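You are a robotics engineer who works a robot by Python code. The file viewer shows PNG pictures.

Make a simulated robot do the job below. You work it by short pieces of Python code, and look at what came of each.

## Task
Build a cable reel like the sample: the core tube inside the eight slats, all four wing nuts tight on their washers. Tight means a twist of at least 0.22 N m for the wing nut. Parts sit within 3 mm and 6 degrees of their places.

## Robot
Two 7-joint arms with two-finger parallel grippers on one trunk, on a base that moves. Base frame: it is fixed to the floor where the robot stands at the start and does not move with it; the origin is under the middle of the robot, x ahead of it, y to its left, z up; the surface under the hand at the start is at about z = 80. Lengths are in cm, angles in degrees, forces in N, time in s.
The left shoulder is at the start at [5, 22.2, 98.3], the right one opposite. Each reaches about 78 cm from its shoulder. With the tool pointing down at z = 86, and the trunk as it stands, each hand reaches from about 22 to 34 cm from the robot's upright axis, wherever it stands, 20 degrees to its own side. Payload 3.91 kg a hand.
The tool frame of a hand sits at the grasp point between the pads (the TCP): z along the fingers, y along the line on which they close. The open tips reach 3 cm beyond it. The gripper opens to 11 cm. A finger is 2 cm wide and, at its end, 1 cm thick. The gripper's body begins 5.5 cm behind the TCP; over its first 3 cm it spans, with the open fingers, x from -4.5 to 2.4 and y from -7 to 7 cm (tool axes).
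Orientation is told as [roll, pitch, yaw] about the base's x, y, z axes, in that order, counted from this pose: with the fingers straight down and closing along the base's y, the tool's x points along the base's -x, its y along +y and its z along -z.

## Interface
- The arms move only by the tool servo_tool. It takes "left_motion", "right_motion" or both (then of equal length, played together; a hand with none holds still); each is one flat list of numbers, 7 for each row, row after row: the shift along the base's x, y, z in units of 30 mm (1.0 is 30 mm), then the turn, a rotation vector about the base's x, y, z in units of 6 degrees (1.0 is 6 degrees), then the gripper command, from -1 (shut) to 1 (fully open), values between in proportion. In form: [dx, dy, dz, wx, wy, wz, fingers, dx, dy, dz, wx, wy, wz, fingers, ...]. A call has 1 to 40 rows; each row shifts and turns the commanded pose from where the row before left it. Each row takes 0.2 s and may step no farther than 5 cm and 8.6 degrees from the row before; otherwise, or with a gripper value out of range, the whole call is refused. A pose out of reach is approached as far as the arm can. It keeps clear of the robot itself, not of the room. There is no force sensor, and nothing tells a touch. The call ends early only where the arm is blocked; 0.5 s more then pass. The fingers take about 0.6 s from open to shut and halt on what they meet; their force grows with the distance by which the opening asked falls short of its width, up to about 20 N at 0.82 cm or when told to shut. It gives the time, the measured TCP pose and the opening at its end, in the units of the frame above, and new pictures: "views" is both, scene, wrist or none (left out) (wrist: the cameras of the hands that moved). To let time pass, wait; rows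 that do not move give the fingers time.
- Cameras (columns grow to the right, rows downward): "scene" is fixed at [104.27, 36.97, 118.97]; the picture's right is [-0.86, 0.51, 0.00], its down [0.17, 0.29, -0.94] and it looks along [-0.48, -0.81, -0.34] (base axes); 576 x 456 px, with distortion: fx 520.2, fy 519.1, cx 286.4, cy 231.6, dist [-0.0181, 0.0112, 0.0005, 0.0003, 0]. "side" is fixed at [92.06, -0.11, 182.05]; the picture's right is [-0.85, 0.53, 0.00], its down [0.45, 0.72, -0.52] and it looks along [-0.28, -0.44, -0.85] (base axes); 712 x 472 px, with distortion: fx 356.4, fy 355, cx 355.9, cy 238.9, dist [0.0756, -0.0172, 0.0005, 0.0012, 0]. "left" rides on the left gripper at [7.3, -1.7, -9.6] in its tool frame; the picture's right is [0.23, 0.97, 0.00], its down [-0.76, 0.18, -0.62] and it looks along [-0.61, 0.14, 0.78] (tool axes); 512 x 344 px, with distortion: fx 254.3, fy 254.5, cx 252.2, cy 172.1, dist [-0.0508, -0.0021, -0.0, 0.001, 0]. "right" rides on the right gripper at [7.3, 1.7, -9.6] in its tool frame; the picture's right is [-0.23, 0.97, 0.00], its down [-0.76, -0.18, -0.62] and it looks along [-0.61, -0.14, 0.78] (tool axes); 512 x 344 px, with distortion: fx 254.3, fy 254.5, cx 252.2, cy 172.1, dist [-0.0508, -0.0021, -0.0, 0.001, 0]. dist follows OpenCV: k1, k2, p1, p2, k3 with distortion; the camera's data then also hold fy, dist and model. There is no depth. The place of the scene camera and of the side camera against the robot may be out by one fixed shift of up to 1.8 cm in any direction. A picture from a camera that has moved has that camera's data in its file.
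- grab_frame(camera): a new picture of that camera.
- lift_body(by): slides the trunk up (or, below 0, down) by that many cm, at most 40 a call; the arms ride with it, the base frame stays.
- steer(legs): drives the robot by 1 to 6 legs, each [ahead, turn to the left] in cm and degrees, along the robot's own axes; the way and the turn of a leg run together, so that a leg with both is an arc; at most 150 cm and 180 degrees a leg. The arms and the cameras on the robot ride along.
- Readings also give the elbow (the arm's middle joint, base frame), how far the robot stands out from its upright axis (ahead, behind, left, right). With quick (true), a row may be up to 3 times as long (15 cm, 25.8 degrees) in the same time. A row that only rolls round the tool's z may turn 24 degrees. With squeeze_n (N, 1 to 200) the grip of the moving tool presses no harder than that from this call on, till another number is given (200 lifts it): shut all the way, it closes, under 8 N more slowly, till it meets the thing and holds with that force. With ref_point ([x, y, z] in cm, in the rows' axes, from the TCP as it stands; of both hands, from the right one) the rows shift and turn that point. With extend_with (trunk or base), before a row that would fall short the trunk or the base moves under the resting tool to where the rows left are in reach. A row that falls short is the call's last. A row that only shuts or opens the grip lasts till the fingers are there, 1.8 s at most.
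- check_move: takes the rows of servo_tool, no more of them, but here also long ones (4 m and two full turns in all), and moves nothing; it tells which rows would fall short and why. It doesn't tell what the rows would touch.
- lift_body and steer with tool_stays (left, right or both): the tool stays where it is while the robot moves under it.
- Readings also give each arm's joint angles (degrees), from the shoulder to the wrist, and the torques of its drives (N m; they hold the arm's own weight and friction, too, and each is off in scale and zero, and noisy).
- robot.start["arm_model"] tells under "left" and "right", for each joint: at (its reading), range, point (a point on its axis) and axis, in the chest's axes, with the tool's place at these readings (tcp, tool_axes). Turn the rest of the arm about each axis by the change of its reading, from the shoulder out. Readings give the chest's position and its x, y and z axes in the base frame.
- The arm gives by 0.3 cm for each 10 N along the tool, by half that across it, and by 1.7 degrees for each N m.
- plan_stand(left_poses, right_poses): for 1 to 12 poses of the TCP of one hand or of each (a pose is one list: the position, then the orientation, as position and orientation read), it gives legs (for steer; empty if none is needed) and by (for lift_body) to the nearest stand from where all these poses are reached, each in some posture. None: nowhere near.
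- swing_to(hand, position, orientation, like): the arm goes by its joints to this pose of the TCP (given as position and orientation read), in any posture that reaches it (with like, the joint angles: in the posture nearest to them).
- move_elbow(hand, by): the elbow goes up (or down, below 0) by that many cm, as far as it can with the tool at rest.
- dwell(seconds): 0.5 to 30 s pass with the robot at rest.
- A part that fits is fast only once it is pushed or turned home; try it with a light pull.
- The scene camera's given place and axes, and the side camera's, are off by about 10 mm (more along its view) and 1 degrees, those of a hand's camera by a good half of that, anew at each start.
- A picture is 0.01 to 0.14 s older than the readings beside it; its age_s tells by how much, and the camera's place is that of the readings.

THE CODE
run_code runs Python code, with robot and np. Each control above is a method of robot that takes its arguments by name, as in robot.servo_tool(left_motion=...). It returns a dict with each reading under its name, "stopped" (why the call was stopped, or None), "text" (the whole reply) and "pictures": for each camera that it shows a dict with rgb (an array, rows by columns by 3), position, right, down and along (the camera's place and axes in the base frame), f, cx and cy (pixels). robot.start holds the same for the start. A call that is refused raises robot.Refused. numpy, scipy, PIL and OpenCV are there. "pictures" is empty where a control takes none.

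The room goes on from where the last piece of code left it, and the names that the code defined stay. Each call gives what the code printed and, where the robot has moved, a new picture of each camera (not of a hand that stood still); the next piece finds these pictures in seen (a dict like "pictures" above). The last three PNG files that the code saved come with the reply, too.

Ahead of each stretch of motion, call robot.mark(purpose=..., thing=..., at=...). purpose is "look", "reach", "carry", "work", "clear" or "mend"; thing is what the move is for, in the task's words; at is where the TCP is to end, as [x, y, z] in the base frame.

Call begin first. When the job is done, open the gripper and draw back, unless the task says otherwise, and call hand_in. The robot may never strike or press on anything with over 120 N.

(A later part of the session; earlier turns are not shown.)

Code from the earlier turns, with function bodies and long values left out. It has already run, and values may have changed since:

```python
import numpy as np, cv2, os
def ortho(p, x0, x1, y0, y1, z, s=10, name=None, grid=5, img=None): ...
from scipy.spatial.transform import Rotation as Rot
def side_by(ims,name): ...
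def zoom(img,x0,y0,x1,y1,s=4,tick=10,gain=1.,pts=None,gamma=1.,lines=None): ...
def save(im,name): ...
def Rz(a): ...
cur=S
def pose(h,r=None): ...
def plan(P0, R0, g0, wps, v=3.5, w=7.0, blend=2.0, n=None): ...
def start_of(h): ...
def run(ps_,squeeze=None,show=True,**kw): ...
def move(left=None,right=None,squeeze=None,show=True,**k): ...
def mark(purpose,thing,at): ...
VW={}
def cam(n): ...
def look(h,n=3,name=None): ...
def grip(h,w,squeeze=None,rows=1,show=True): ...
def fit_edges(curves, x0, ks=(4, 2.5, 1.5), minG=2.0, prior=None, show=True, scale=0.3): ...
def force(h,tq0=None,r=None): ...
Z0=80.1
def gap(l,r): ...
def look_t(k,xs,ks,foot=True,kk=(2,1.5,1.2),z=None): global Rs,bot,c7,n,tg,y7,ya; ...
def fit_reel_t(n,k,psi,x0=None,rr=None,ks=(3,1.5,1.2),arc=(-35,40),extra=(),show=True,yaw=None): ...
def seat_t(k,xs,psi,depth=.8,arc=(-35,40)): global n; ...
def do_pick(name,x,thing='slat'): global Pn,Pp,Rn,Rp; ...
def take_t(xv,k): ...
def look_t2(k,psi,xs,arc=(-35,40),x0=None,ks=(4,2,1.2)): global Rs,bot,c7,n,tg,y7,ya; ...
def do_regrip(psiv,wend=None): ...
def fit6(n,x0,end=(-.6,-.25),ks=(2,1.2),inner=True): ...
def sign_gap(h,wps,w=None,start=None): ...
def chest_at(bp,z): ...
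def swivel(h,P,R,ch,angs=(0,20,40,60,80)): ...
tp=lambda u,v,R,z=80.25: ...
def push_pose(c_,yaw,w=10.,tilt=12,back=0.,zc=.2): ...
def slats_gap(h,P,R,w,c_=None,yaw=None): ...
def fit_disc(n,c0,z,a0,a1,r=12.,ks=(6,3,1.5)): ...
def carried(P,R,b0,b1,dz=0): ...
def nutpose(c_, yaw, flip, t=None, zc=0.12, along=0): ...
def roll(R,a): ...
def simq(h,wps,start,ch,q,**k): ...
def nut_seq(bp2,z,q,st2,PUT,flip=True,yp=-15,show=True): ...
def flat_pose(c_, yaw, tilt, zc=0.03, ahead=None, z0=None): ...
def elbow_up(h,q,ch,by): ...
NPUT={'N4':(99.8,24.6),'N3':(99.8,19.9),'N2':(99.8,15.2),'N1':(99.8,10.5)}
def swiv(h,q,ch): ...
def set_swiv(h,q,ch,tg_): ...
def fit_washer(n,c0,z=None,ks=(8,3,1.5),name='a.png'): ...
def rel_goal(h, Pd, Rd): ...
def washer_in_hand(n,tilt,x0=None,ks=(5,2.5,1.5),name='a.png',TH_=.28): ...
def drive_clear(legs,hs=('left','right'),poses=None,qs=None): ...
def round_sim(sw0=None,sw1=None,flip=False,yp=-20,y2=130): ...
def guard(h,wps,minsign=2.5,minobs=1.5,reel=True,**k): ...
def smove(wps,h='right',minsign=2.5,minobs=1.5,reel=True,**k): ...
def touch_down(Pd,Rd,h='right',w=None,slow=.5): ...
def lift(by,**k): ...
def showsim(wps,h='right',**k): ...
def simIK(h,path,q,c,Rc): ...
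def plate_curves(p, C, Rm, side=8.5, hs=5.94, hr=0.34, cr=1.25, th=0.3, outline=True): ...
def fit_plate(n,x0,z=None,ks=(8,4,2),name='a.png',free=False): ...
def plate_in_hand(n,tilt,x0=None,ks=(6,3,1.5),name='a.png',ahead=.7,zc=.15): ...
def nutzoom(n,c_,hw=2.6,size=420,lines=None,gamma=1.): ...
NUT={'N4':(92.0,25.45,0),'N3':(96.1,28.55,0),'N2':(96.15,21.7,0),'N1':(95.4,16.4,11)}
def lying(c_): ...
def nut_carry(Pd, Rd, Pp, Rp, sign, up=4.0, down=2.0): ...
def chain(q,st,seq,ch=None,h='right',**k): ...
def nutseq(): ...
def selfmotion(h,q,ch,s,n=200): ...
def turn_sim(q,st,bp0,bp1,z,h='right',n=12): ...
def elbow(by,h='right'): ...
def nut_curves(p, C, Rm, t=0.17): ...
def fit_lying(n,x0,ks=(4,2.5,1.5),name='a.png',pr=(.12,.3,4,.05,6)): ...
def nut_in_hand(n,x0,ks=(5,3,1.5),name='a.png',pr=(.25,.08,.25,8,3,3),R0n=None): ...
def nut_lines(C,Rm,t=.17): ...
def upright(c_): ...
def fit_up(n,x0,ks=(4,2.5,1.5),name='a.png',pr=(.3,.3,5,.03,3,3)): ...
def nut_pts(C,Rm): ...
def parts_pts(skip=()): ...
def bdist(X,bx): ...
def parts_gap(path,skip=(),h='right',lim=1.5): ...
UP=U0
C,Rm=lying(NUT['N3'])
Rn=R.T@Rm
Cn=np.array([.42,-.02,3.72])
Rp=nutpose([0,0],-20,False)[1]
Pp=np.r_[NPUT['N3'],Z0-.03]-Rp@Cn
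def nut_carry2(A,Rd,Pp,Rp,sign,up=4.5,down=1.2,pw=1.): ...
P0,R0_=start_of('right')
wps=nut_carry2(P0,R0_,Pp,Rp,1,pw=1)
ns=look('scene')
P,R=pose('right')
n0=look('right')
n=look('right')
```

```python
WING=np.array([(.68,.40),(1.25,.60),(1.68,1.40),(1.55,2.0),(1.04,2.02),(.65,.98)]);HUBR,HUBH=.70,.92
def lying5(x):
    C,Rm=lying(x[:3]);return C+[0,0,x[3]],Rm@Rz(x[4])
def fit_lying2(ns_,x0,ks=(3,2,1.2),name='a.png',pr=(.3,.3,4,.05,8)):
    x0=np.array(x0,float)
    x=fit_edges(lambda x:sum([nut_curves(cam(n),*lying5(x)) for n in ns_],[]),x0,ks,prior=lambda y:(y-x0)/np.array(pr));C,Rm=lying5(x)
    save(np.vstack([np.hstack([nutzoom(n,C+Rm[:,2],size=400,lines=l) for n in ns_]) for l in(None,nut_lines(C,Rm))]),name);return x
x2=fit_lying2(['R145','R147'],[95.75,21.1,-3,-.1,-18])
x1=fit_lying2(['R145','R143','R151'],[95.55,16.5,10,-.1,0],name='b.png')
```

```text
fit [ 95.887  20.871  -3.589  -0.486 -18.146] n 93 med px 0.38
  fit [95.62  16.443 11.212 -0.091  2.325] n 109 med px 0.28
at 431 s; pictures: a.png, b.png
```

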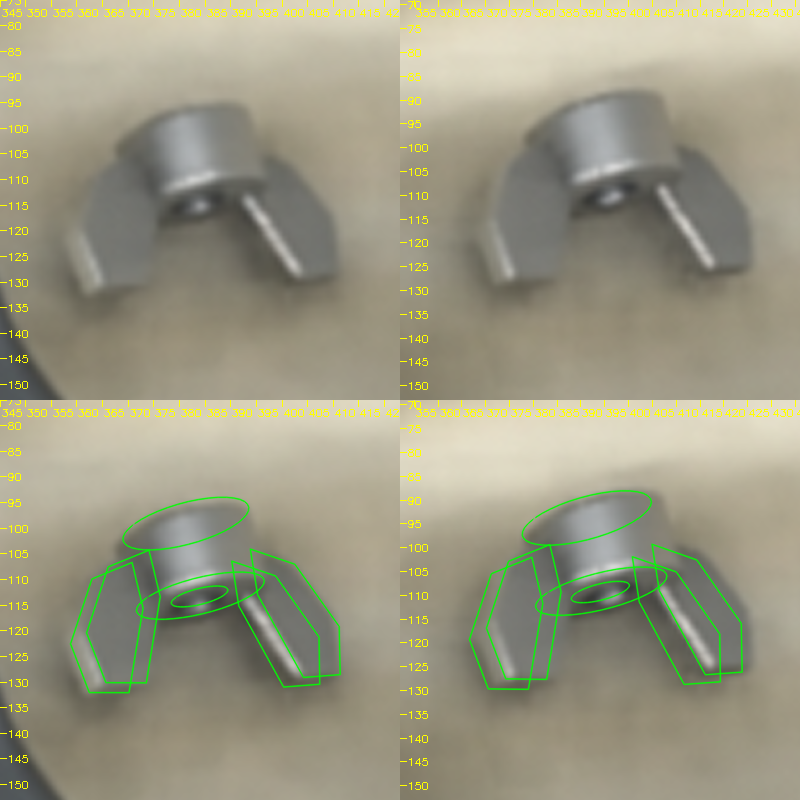

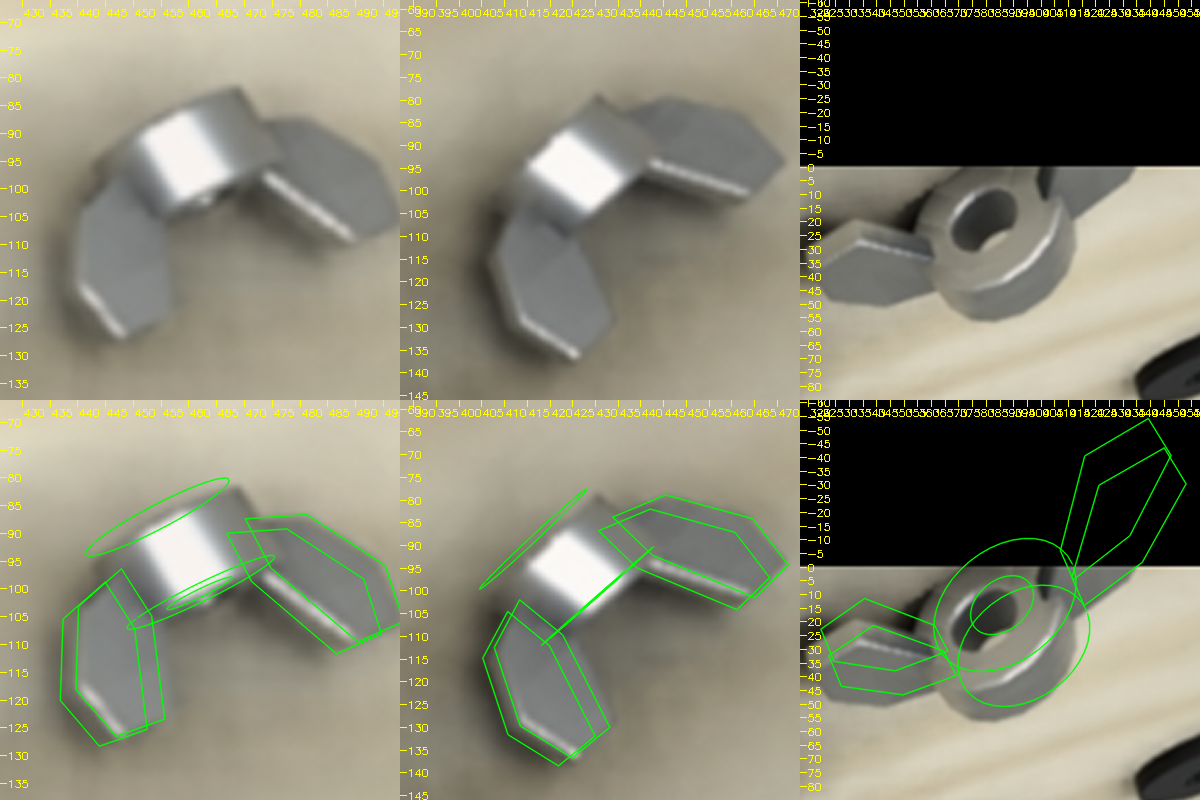

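```python
NUT['N1']=(95.62,16.44,11.);NUT['N2']=(95.75,21.05,-2.)
Pd,Rd=nutpose(NUT['N1'][:2],11,False,zc=.10,along=-.35)
P0,R0_=start_of('right')
wps=[(P0+[0,0,2.8],None,None,.5),(Pd+[0,0,2.4],Rd,3.9)]
print(parts_gap(plan(*start_of('right'),4.2,wps)),parts_gap([(Pd,Rd,3.9)],('N1',)))
guard('right',wps+[(Pd,Rd,None)])
mark('reach','wing nut',Pd);smove(wps,minobs=1.2)
n=look('right');print(n)
x1=fit_lying2([n],[*NUT['N1'],-.1,0],pr=(.1,.3,4,.05,8));x2=fit_lying2([n],[*NUT['N2'],-.1,-20],pr=(.1,.3,4,.05,8),name='b.png')
```

```text
{'N1': 1.12, 'N3u': 0.27, 'PL': 0.61} {'N2': 0.0}
 guard 9 rows; arm-sign 7.5 err 0.02 {'sign': 17.8, 'wall': 8.3, 'reel': 5.51} zmin 80.0 q [34, 100, -109, 97, -1, -38, 158] sw 71 q6min 38.0
 guard 9 rows; arm-sign 7.7 err 0.02 {'sign': 17.2, 'wall': 8.3, 'reel': 5.51} zmin 80.4 q [33, 104, -107, 100, 1, -37, 153] sw 69 q6min 37.0
  r at [94.15 16.26 85.47] err [0.03 0.11 0.16] [0.2 0.2 0.1] w 3.98 q [33.3, 104.6, -106.2, 100.5, 1.1, -36.7, 153.5] el [ 77.4   5.6 127.1]
  t 433.3 rows 9 chest z 122.55
R152
  fit [95.27  16.374 10.734  0.144  1.108] n 55 med px 0.12
  fit [ 95.75   21.013  -2.067  -0.059 -19.951] n 60 med px 0.19
at 433 s; pictures: scene, right, side, a.png, b.png
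```

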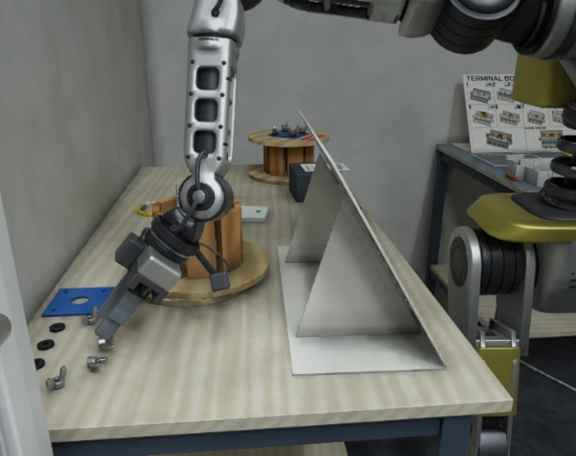

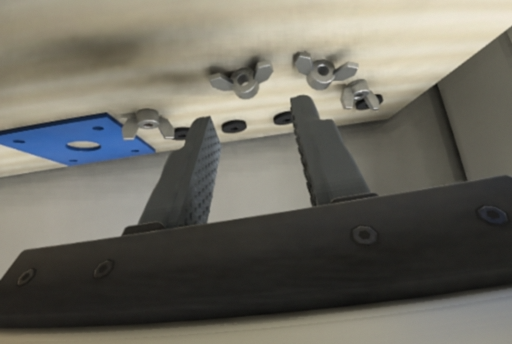

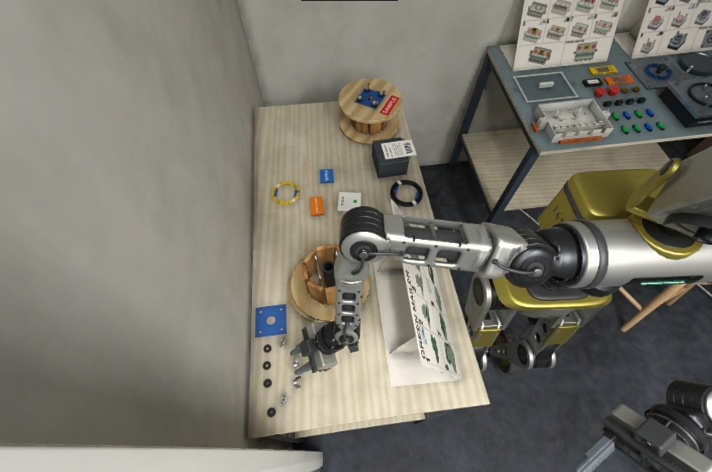

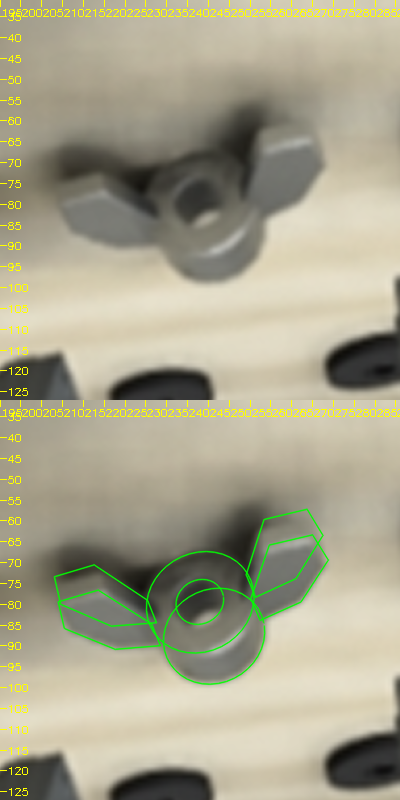

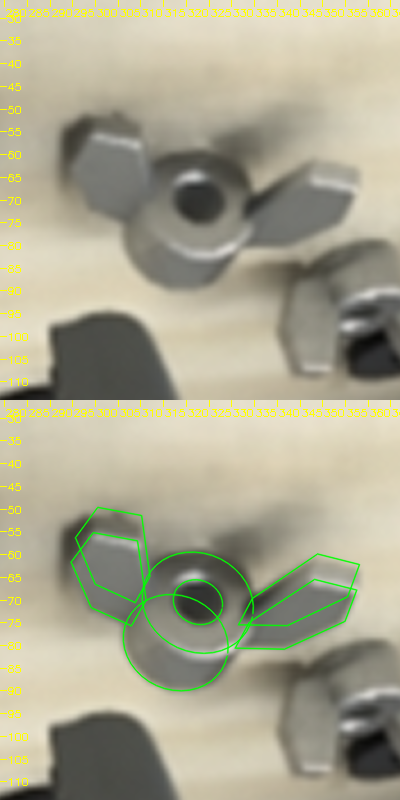

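```python
Pd,Rd=nutpose([95.6,16.38],11,False,zc=.12,along=-.35)
e=touch_down(Pd,Rd,w=3.9)
n=look('right');x1=fit_lying2([n],[*NUT['N1'],-.1,0],pr=(.1,.3,4,.05,8),name='b.png')
w_=grip('right',0)
P,R=pose('right');C,Rm=lying(NUT['N1']);Cn,Rn=R.T@(C-P),R.T@Rm;print(Cn.round(2))
if 3.0<w_<3.5:
    mark('carry','wing nut',nutpose(NPUT['N2'],-20,True,zc=.3)[0])
    P0,R0_=start_of('right');move(right=[(P0+[0,0,1.2],None,None,.4)])
    n=look('right');print(n);Cb,Rb=nut_in_hand(n,np.r_[Cn[0],0,Cn[2],0,0,0],R0n=Rn)
```

```text
guard 5 rows; arm-sign 7.4 err 0.01 {'sign': 17.4, 'wall': 12.2, 'reel': 6.18} zmin 79.9 q [33, 99, -109, 96, -1, -38, 158] sw 72 q6min 37.0
  r at [94.2  15.92 83.04] err [ 0.12 -0.06  0.27] [0.4 0.3 0.3] w 3.98 q [33.4, 100.1, -109.3, 96.6, -2.1, -37.2, 158.6] el [ 77.9   7.1 125.1]
  t 434.7 rows 5 chest z 122.55
  off [ 0.09 -0.17  0.11] F [-1.3 -0.8  3.3]
  fit [95.285 16.31   9.872  0.111  1.441] n 58 med px 0.2
  grip right 3.27 t 435.3 err [ 0.1  -0.05  0.25]
[-0.66  0.25  3.62]
  r at [94.09 15.94 84.13] err [ 0.01 -0.03  0.16] [ 0.1  0.1 -0. ] w 3.27 q [33.3, 102.1, -107.9, 98.7, -0.2, -37.7, 155.9] el [ 77.9   6.4 126. ]
  t 436.2 rows 3 chest z 122.55
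R154
  fit [-0.606  0.029  3.507 -1.485 -0.364  1.824] n 62 med px 0.2
at 436 s; pictures: scene, right, side, b.png, a.png
```

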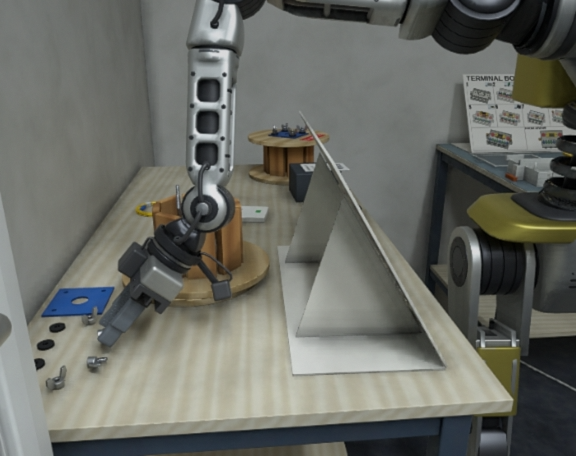

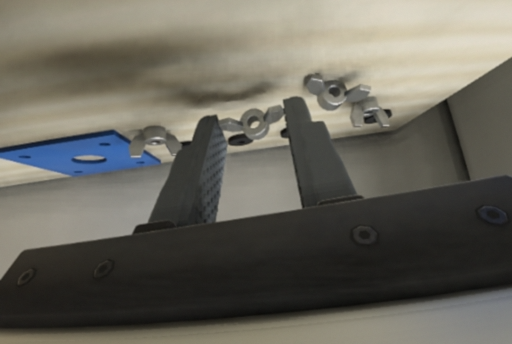

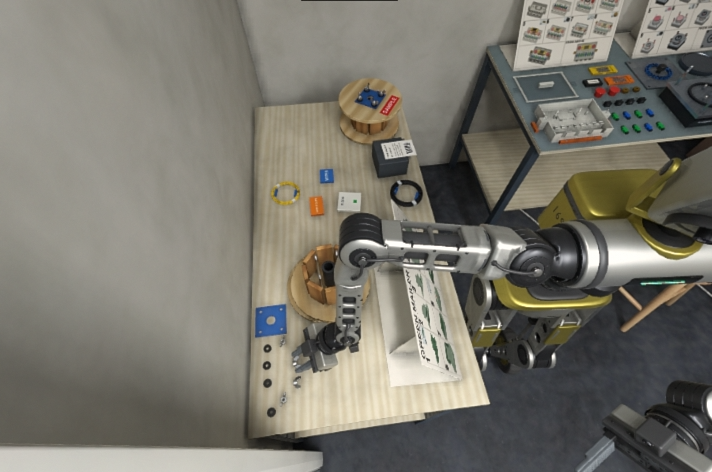

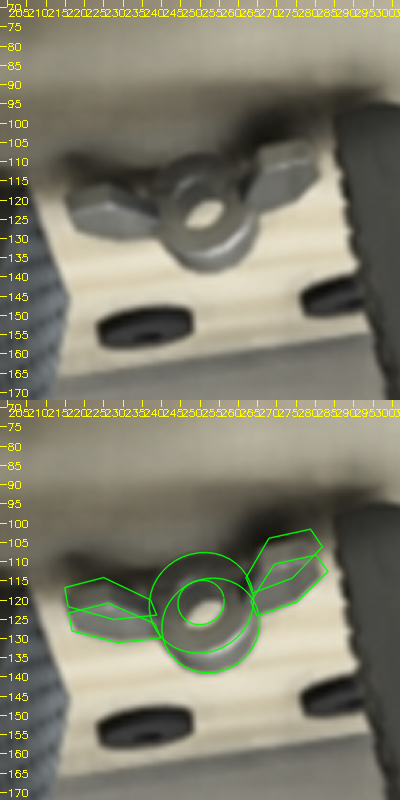

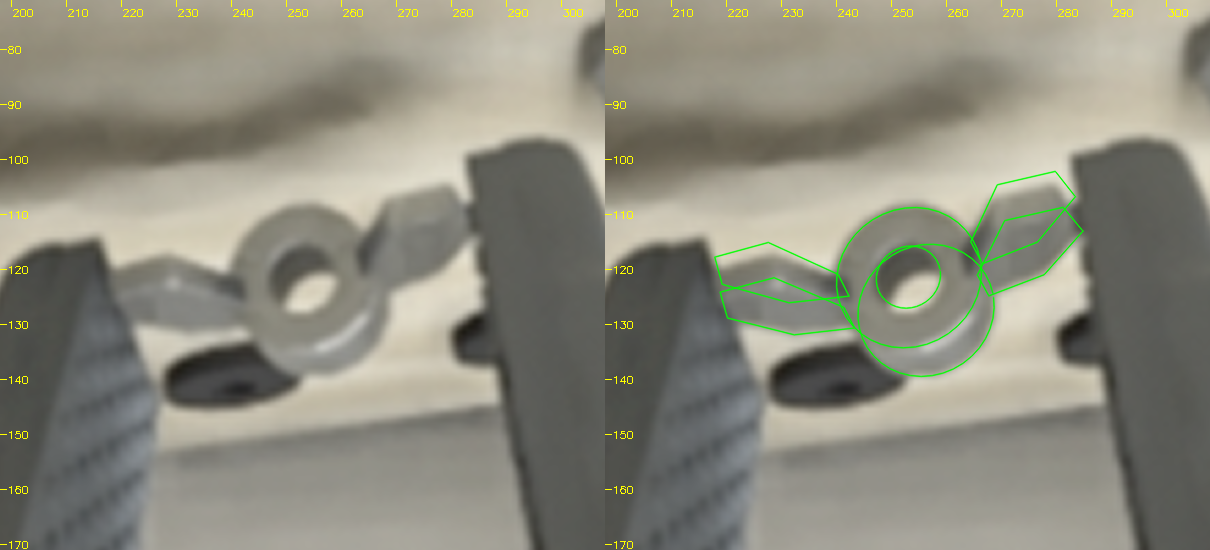

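```python
Cn=np.array([-.62,0,3.54]);UP['N3']=np.array([99.85,9.78,-21.]);NUT.pop('N1',None)
Rp=nutpose([0,0],-20,True)[1];Pp=np.r_[99.9,14.2,Z0-.03]-Rp@Cn;print((Rp@Rn)[:,2].round(3),Pp.round(2))
P0,R0_=start_of('right')
wps=nut_carry2(P0,R0_,Pp,Rp,-1,up=4.2);guard('right',wps+[(Pp,Rp,None)],w=8.3);g_=parts_gap(plan(P0,R0_,3.3,wps+[(Pp,Rp,4.1)],w=8.3)[1:]);print(g_)
assert min(g_.values())>.25
smove(wps,w=8.3)
n=look('right');print(n);Cb,Rb=nut_in_hand(n,np.r_[Cn,0,0,0],R0n=Rn)
```

```text
[-0.001  0.005  1.   ] [97.82 14.96 82.9 ]
 guard 24 rows; arm-sign 7.6 err 0.02 {'sign': 16.4, 'wall': 8.4, 'reel': 3.84} zmin 80.1 q [-2, 93, -67, 85, 35, -51, -29] sw 64 q6min 37.0
{'N3u': 0.69}
 guard 24 rows; arm-sign 7.6 err 0.01 {'sign': 16.4, 'wall': 8.4, 'reel': 3.84} zmin 81.3 q [-2, 95, -67, 87, 36, -50, -29] sw 64 q6min 37.0
  r at [97.87 15.07 84.37] err [0.06 0.11 0.27] [ 0.2 -0.2 -0.2] w 3.27 q [-3.5, 95.6, -65.6, 87.7, 36.4, -50.5, -29.0] el [ 78.   10.2 123.6]
  t 441.5 rows 24 chest z 122.37
R155
  fit [-0.661  0.052  3.615  0.487 -2.226  1.184] n 59 med px 0.17
at 441 s; pictures: scene, right, side, a.png
```

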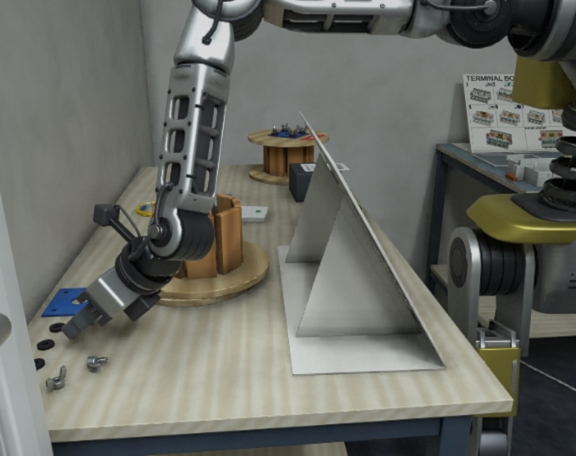

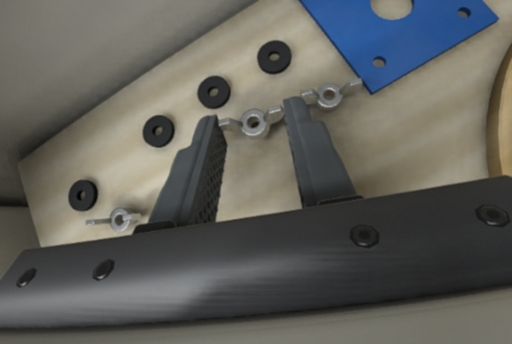

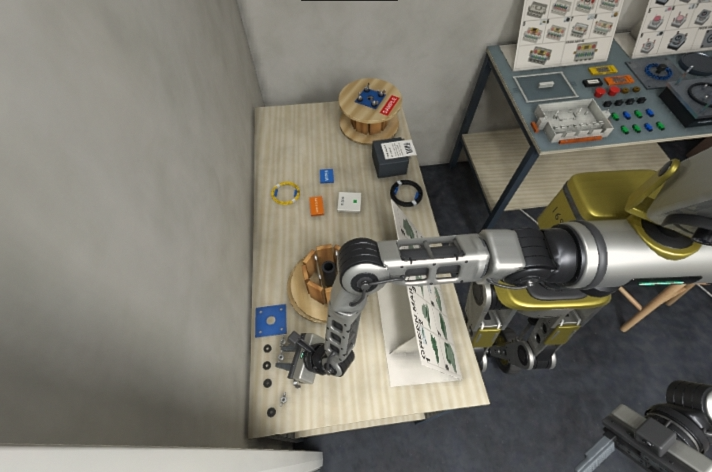

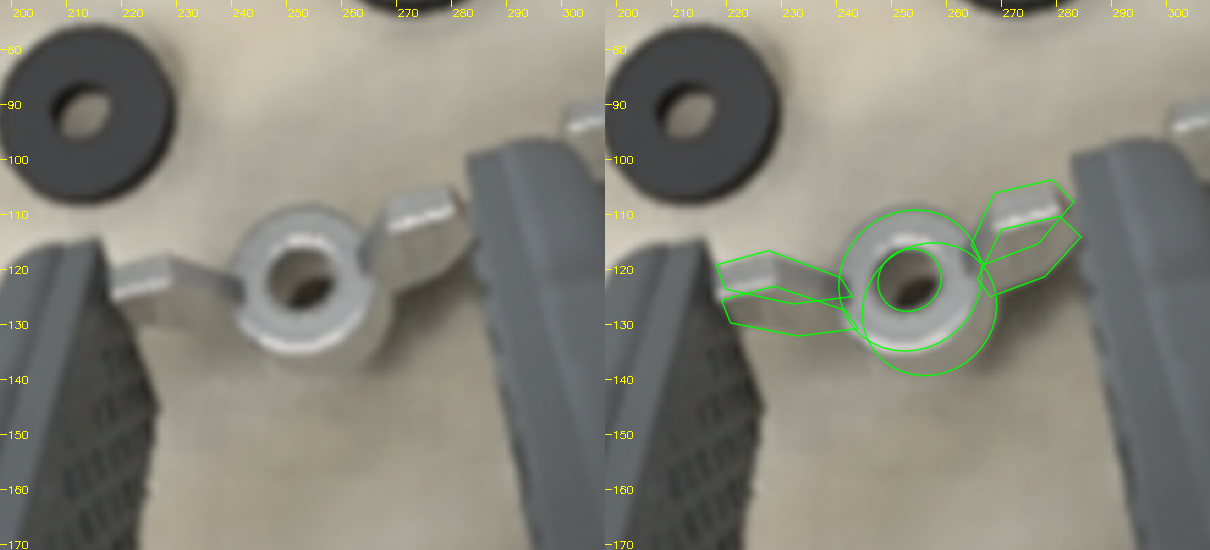

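```python
e=touch_down(Pp,Rp)
n0=look('right')
mark('clear','wing nut',Pp+[0,0,2])
grip('right',4.1)
n=look('right');print(n0,n)
save(np.hstack([zoom(VW[k]['rgb'],200,75,310,175,5.5,10,gamma=.8) for k in(n0,n)]),'b.png')
x=fit_up(n,[99.9,14.2,-20],pr=(.3,.3,5,.05,1,1));UP['N1']=x[:3]
assert np.hypot(x[0]-99.9,x[1]-14.2)<.4
Pd,Rd=nutpose(NUT['N2'][:2],-2,True,zc=.12,along=-.3)
P0,R0_=start_of('right')
wps=[(P0+[0,0,2.8],None,None,.5),(Pd+[0,0,2.4],Rd,4.1)]
print(parts_gap(plan(*start_of('right'),4.1,wps)))
mark('reach','wing nut',Pd);smove(wps)
n=look('right');print(n)
x2=fit_lying2([n],[*NUT['N2'],-.1,-20],pr=(.3,.3,4,.02,5),name='c.png')
```

```text
guard 4 rows; arm-sign 8.7 err 0.01 {'sign': 21.2, 'wall': 8.4, 'reel': 9.54} zmin 79.9 q [-4, 92, -66, 85, 35, -50, -30] sw 64 q6min 50.0
  r at [97.87 14.92 82.88] err [0.11 0.07 0.25] [ 0.  -0.1 -0.3] w 3.27 q [-3.6, 92.8, -65.3, 85.0, 35.9, -50.4, -30.0] el [ 78.    9.9 121.7]
  t 442.5 rows 4 chest z 122.37
  off [ 0.05 -0.04 -0.02] F [-2.6 -0.3  4.1]
  grip right 4.09 t 443.0 err [0.04 0.09 0.22]
R156 R157
  fit [ 99.827  14.13  -19.036  -0.014   0.738   0.1  ] n 59 med px 0.21
{'N2': 1.08, 'N3u': 0.69, 'N1u': 0.33}
 guard 7 rows; arm-sign 6.4 err 0.01 {'sign': 17.0, 'wall': 8.1, 'reel': 9.54} zmin 80.3 q [-3, 97, -64, 99, 21, -53, -30] sw 60 q6min 50.0
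  r at [93.99 21.34 85.45] err [-0.01  0.23  0.26] [ 0.1 -0.3 -0.3] w 4.09 q [-2.7, 97.5, -63.0, 98.9, 21.5, -54.0, -30.1] el [ 78.4   9.9 124.2]
  t 444.8 rows 7 chest z 122.37
R158
  fit [95.618 21.013 -4.986 -0.099 -8.339] n 54 med px 0.23
at 445 s; pictures: scene, right, side, b.png, a.png, c.png
```

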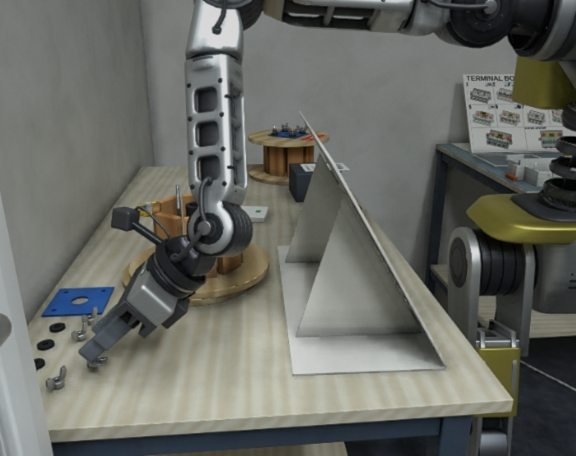

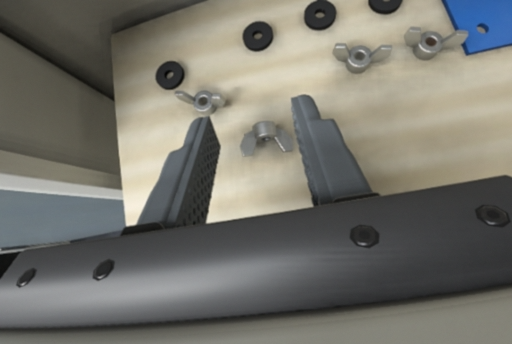

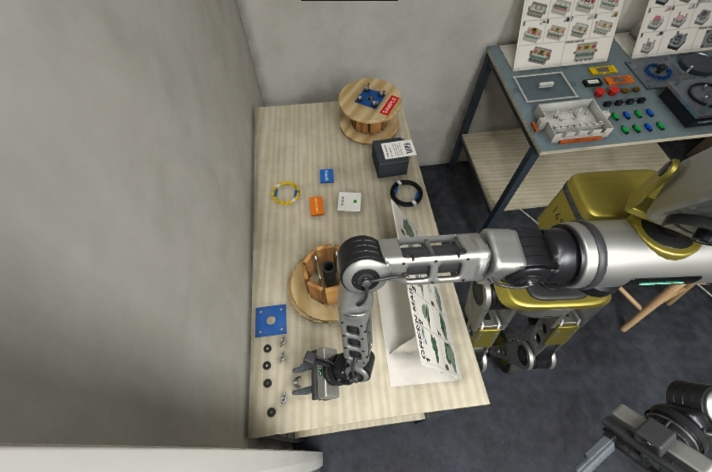

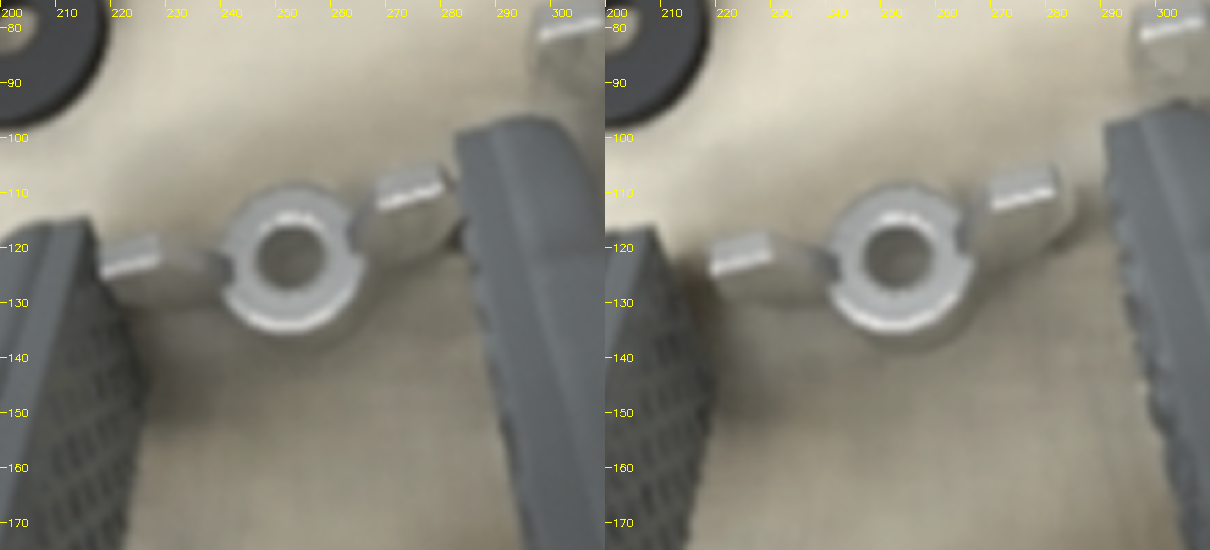

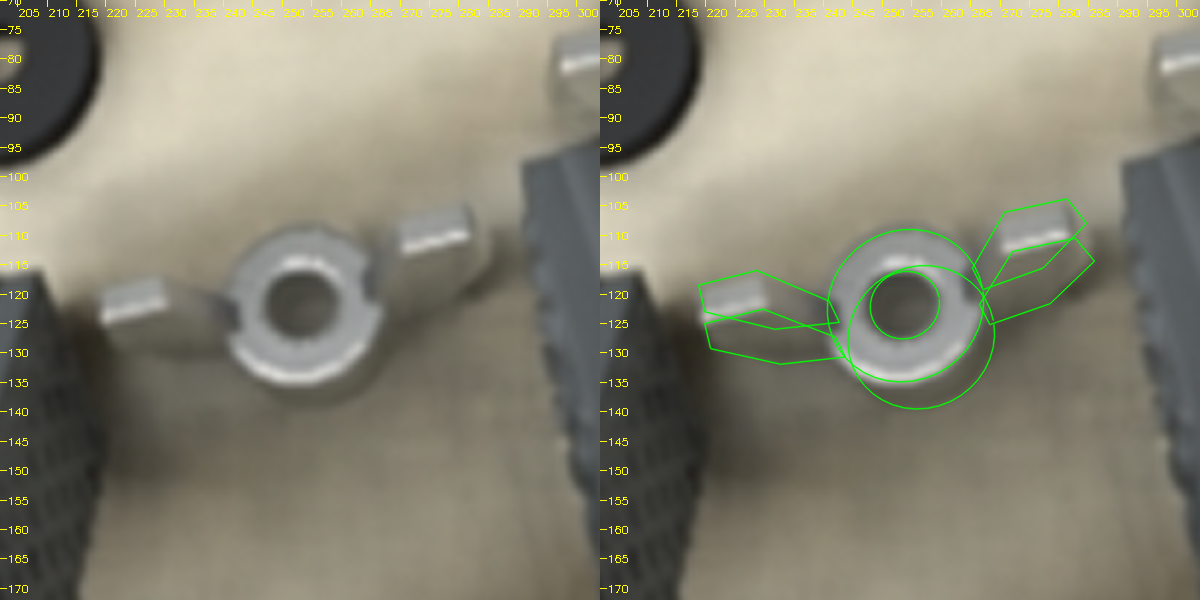

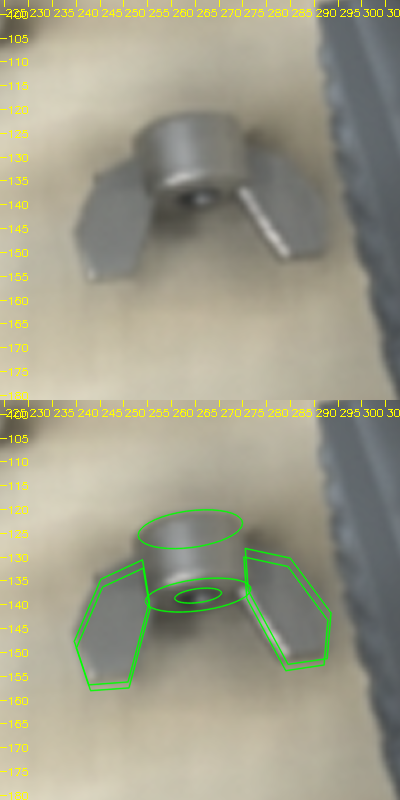

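```python
NUT['N2']=(95.65,21.0,-3.)
Pl,Rl=nutpose([95.65,21.15],-3,True,zc=1.0,along=.42)
mark('mend','wing nut',Pl)
Pg,Rg=rel_goal('right',Pl,Rl);tq0=np.array(cur['right_joint torques'])
smove([(Pg+[0,0,.9],Rg,2.2,.4),(Pg,Rg,2.2,.1)])
print((pose('right')[0]-Pl).round(2),force('right',tq0)[0])
n=look('right');print(n);ns=look('scene')
x2=fit_lying2([n],[95.65,21.2,-3,-.1,0],pr=(.3,.3,4,.02,5),name='c.png')
save(zoom(VW[n]['rgb'],190,70,320,180,8,10,gamma=.8),'a.png')
```

```text
guard 6 rows; arm-sign 6.4 err 0.01 {'sign': 17.2, 'wall': 12.0, 'reel': 13.03} zmin 80.7 q [-3, 94, -63, 94, 21, -52, -31] sw 59 q6min 52.0
  r at [94.82 21.13 83.71] err [0.2  0.15 0.29] [-0.2 -0.4 -0.3] w 2.27 q [-2.9, 93.9, -62.6, 94.1, 21.4, -52.9, -31.6] el [ 78.2  10.  122.3]
  t 446.4 rows 6 chest z 122.37
[ 0.2  -0.08  0.03] [-0.5  0.6  1.8]
R159
  fit [95.817 21.234 -1.71  -0.108  8.646] n 42 med px 0.22
at 446 s; pictures: scene, right, side, c.png, a.png
```

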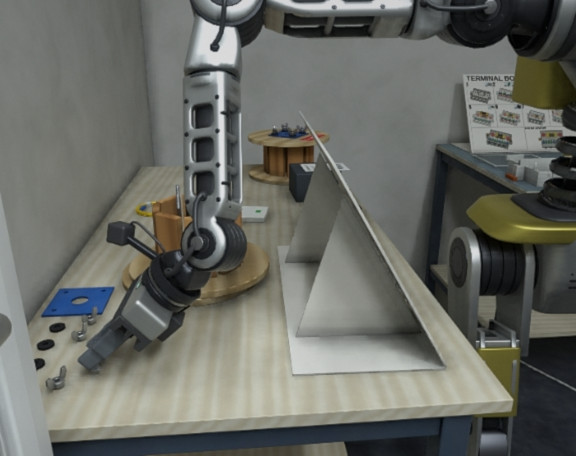

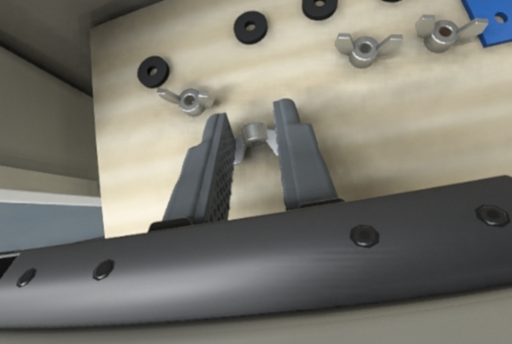

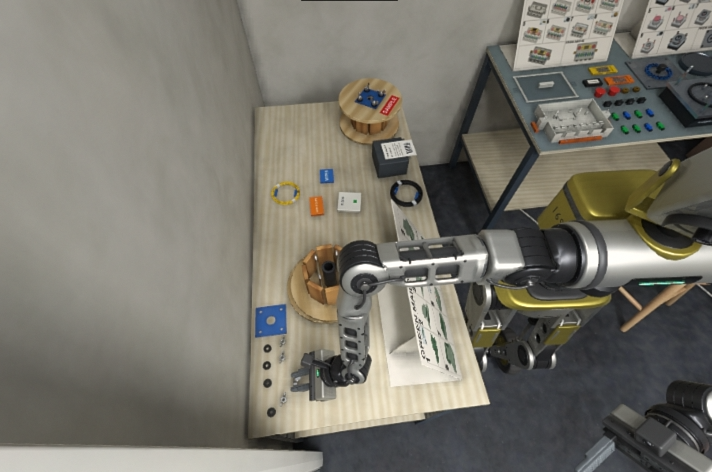

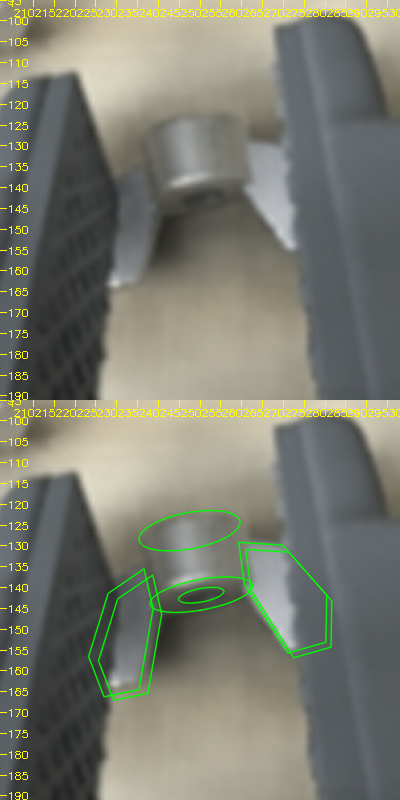

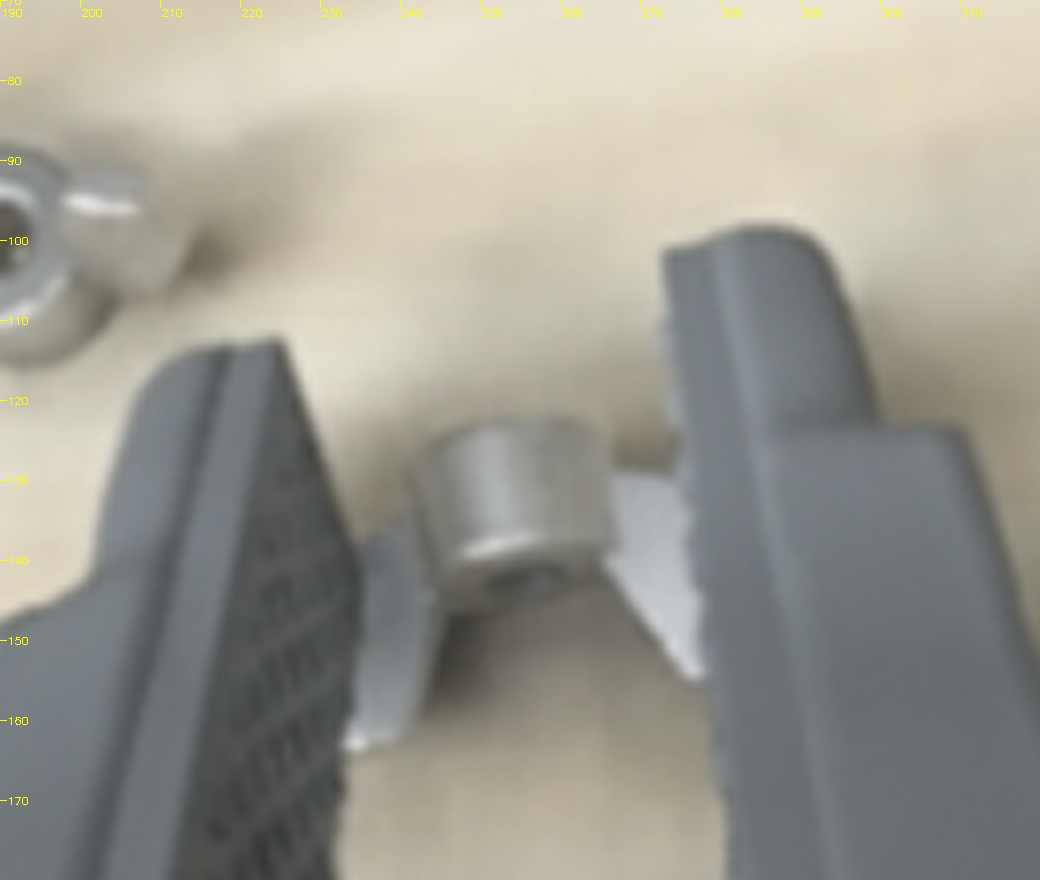

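```python
NUT['N2']=(95.8,21.2,-2.5)
Pd,Rd=nutpose(NUT['N2'][:2],-2.5,True,zc=.12,along=-.3)
mark('reach','wing nut',Pd)
Pg,Rg=rel_goal('right',Pd,Rd);P0,_=start_of('right')
smove([(P0+[0,0,.35],None,2.2,.15),(np.r_[Pg[:2],P0[2]+.4],Rg,4.3,.4)])
n=look('right');print(n)
x2=fit_lying2([n],[*NUT['N2'],-.1,0],pr=(.3,.3,4,.02,3),name='c.png')
side_by([ortho(cam(n),93,102,12,27,Z0+.8,70,grid=1)],'a.png')
```

```text
guard 4 rows; arm-sign 6.3 err 0.01 {'sign': 17.5, 'wall': 12.1, 'reel': 13.03} zmin 80.8 q [-3, 95, -63, 97, 20, -53, -30] sw 59 q6min 52.0
  r at [93.95 21.35 84.06] err [0.1  0.23 0.25] [ 0.  -0.  -0.1] w 4.28 q [-2.9, 95.0, -62.8, 96.6, 20.8, -53.4, -30.3] el [ 78.1  10.2 123. ]
  t 447.4 rows 4 chest z 122.37
R161
  fit [95.697 21.344 -2.133 -0.094 -3.392] n 53 med px 0.41
at 447 s; pictures: scene, right, side, c.png, a.png
```

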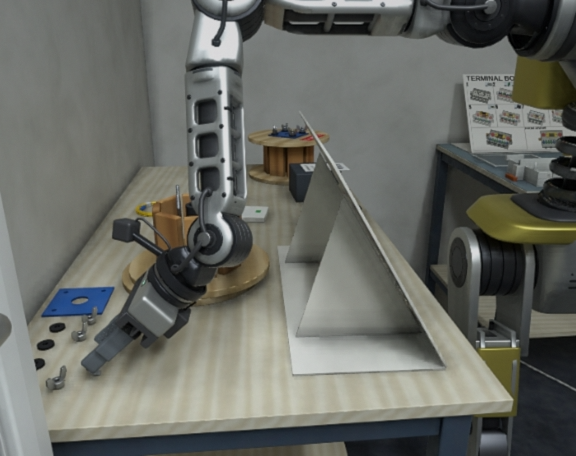

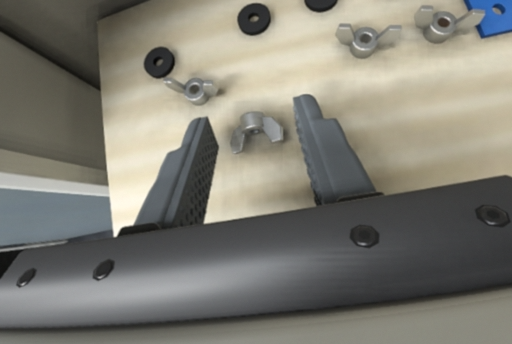

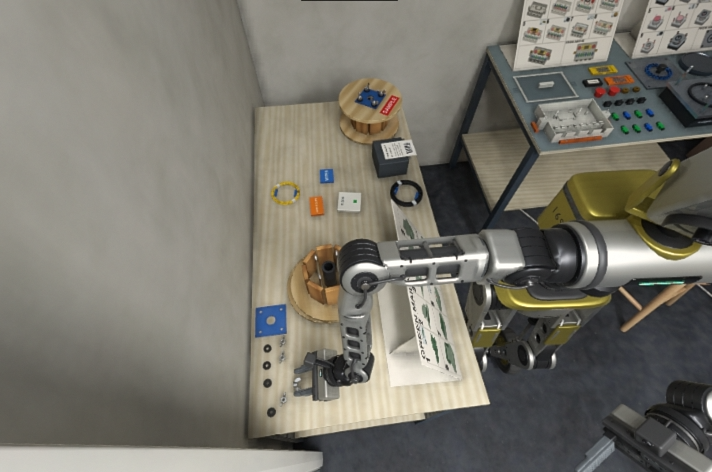

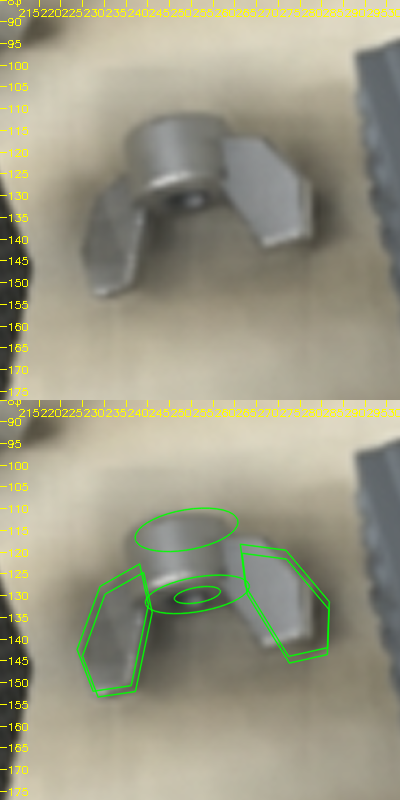

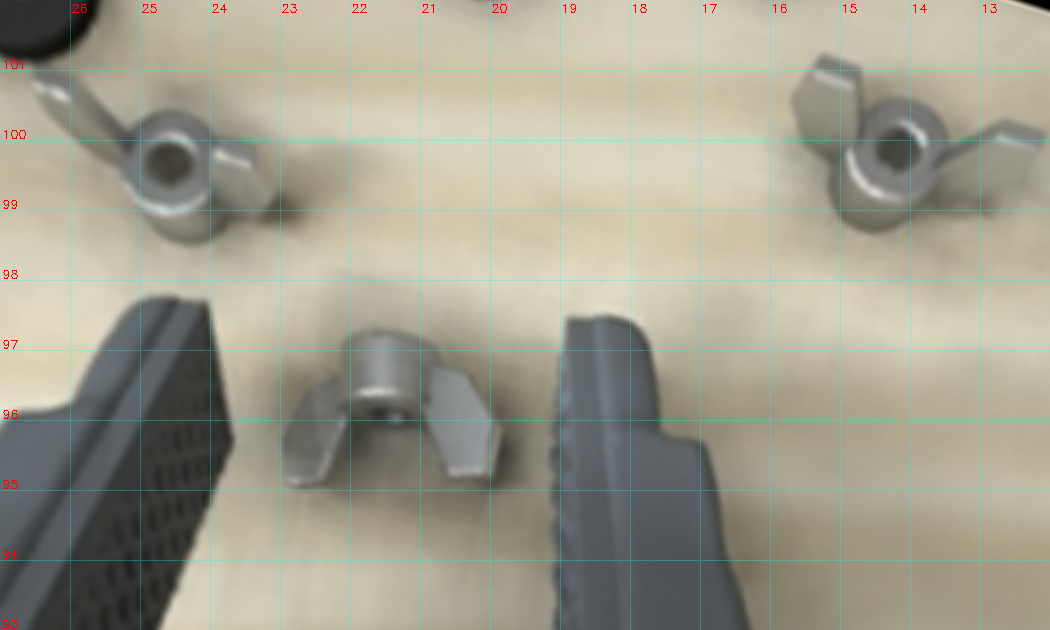

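```python
ns=look('scene',6)
ims=[]
for rl in(0,10,20):
    C,Rm=lying5([95.72,21.45,-2,-.1,rl]);ims.append(nutzoom(n,C+Rm[:,2],size=400,lines=nut_lines(C,Rm,.12),hw=2.2))
save(np.vstack([np.hstack(ims),np.hstack([nutzoom(n,C+Rm[:,2],size=400,hw=2.2),nutzoom('R159',C+Rm[:,2],size=400,hw=2.2),nutzoom('R158',C+Rm[:,2],size=400,hw=2.2)])]),'a.png')
```

```text
at 447 s; pictures: a.png
```

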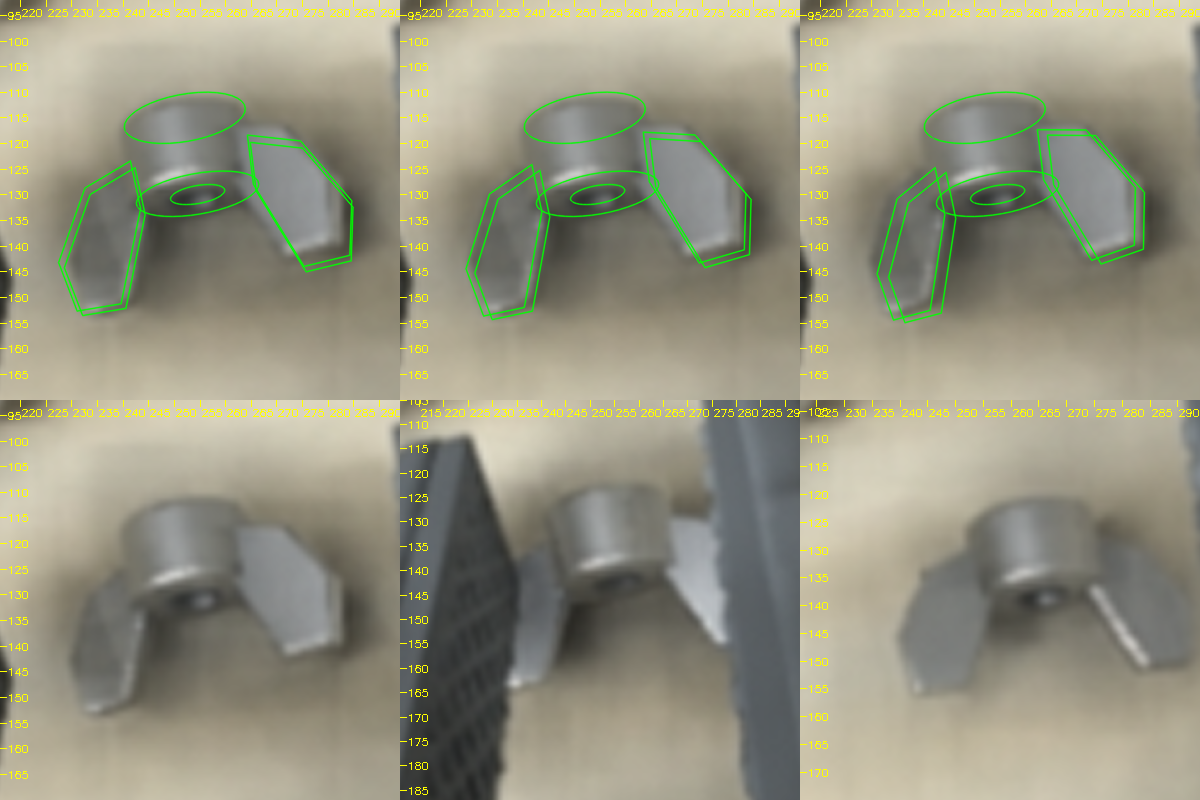

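```python
NUT['N2']=(95.75,21.2,-2.)
Pd,Rd=nutpose(NUT['N2'][:2],-2,True,zc=.14,along=-.3)
mark('mend','wing nut',Pd)
Pg,Rg=rel_goal('right',Pd,Rd);P0,_=start_of('right');print((P0-Pg).round(2))
path=[(Pg+[0,0,dz],Rg,g) for dz,g in[(1.6,4.3),(1.75,3.),(1.75,1.7),(1.7,1.7),(1.55,1.7),(1.42,1.7),(1.3,1.7),(1.2,1.7),(1.12,1.7),(1.06,1.7),(1.02,1.7),(1.,1.7),(1.,1.7),(1.,1.7),(1.03,4.1),(1.03,4.1),(.9,4.1),(.45,4.1),(.1,4.1),(0,4.1),(0,4.1)]]
run({'right':path})
n=look('right');print(n)
ims=[]
for rl in(-15,0,15):
    C,Rm=lying5([95.72,21.2+rl*.0124,-2,-.1,rl]);ims.append(nutzoom(n,C+Rm[:,2],size=400,lines=nut_lines(C,Rm,.12),hw=2.2))
save(np.vstack([np.hstack(ims),np.hstack([nutzoom(k,c_,size=400,hw=2.2) for k,c_ in((n,C+Rm[:,2]),('R161',C+Rm[:,2]),('R146',[96.4,28.55,80.7]))])]),'a.png')
```

```text
[-0.05  0.09  1.25]
  r at [94.05 21.17 82.74] err [0.15 0.13 0.18] [-0.2 -0.2  0. ] w 4.09 q [-3.2, 92.4, -62.8, 94.3, 19.1, -53.8, -30.6] el [ 78.4  10.1 121.7]
  t 452.2 rows 21 chest z 122.37
R163
at 452 s; pictures: scene, right, side, a.png
```

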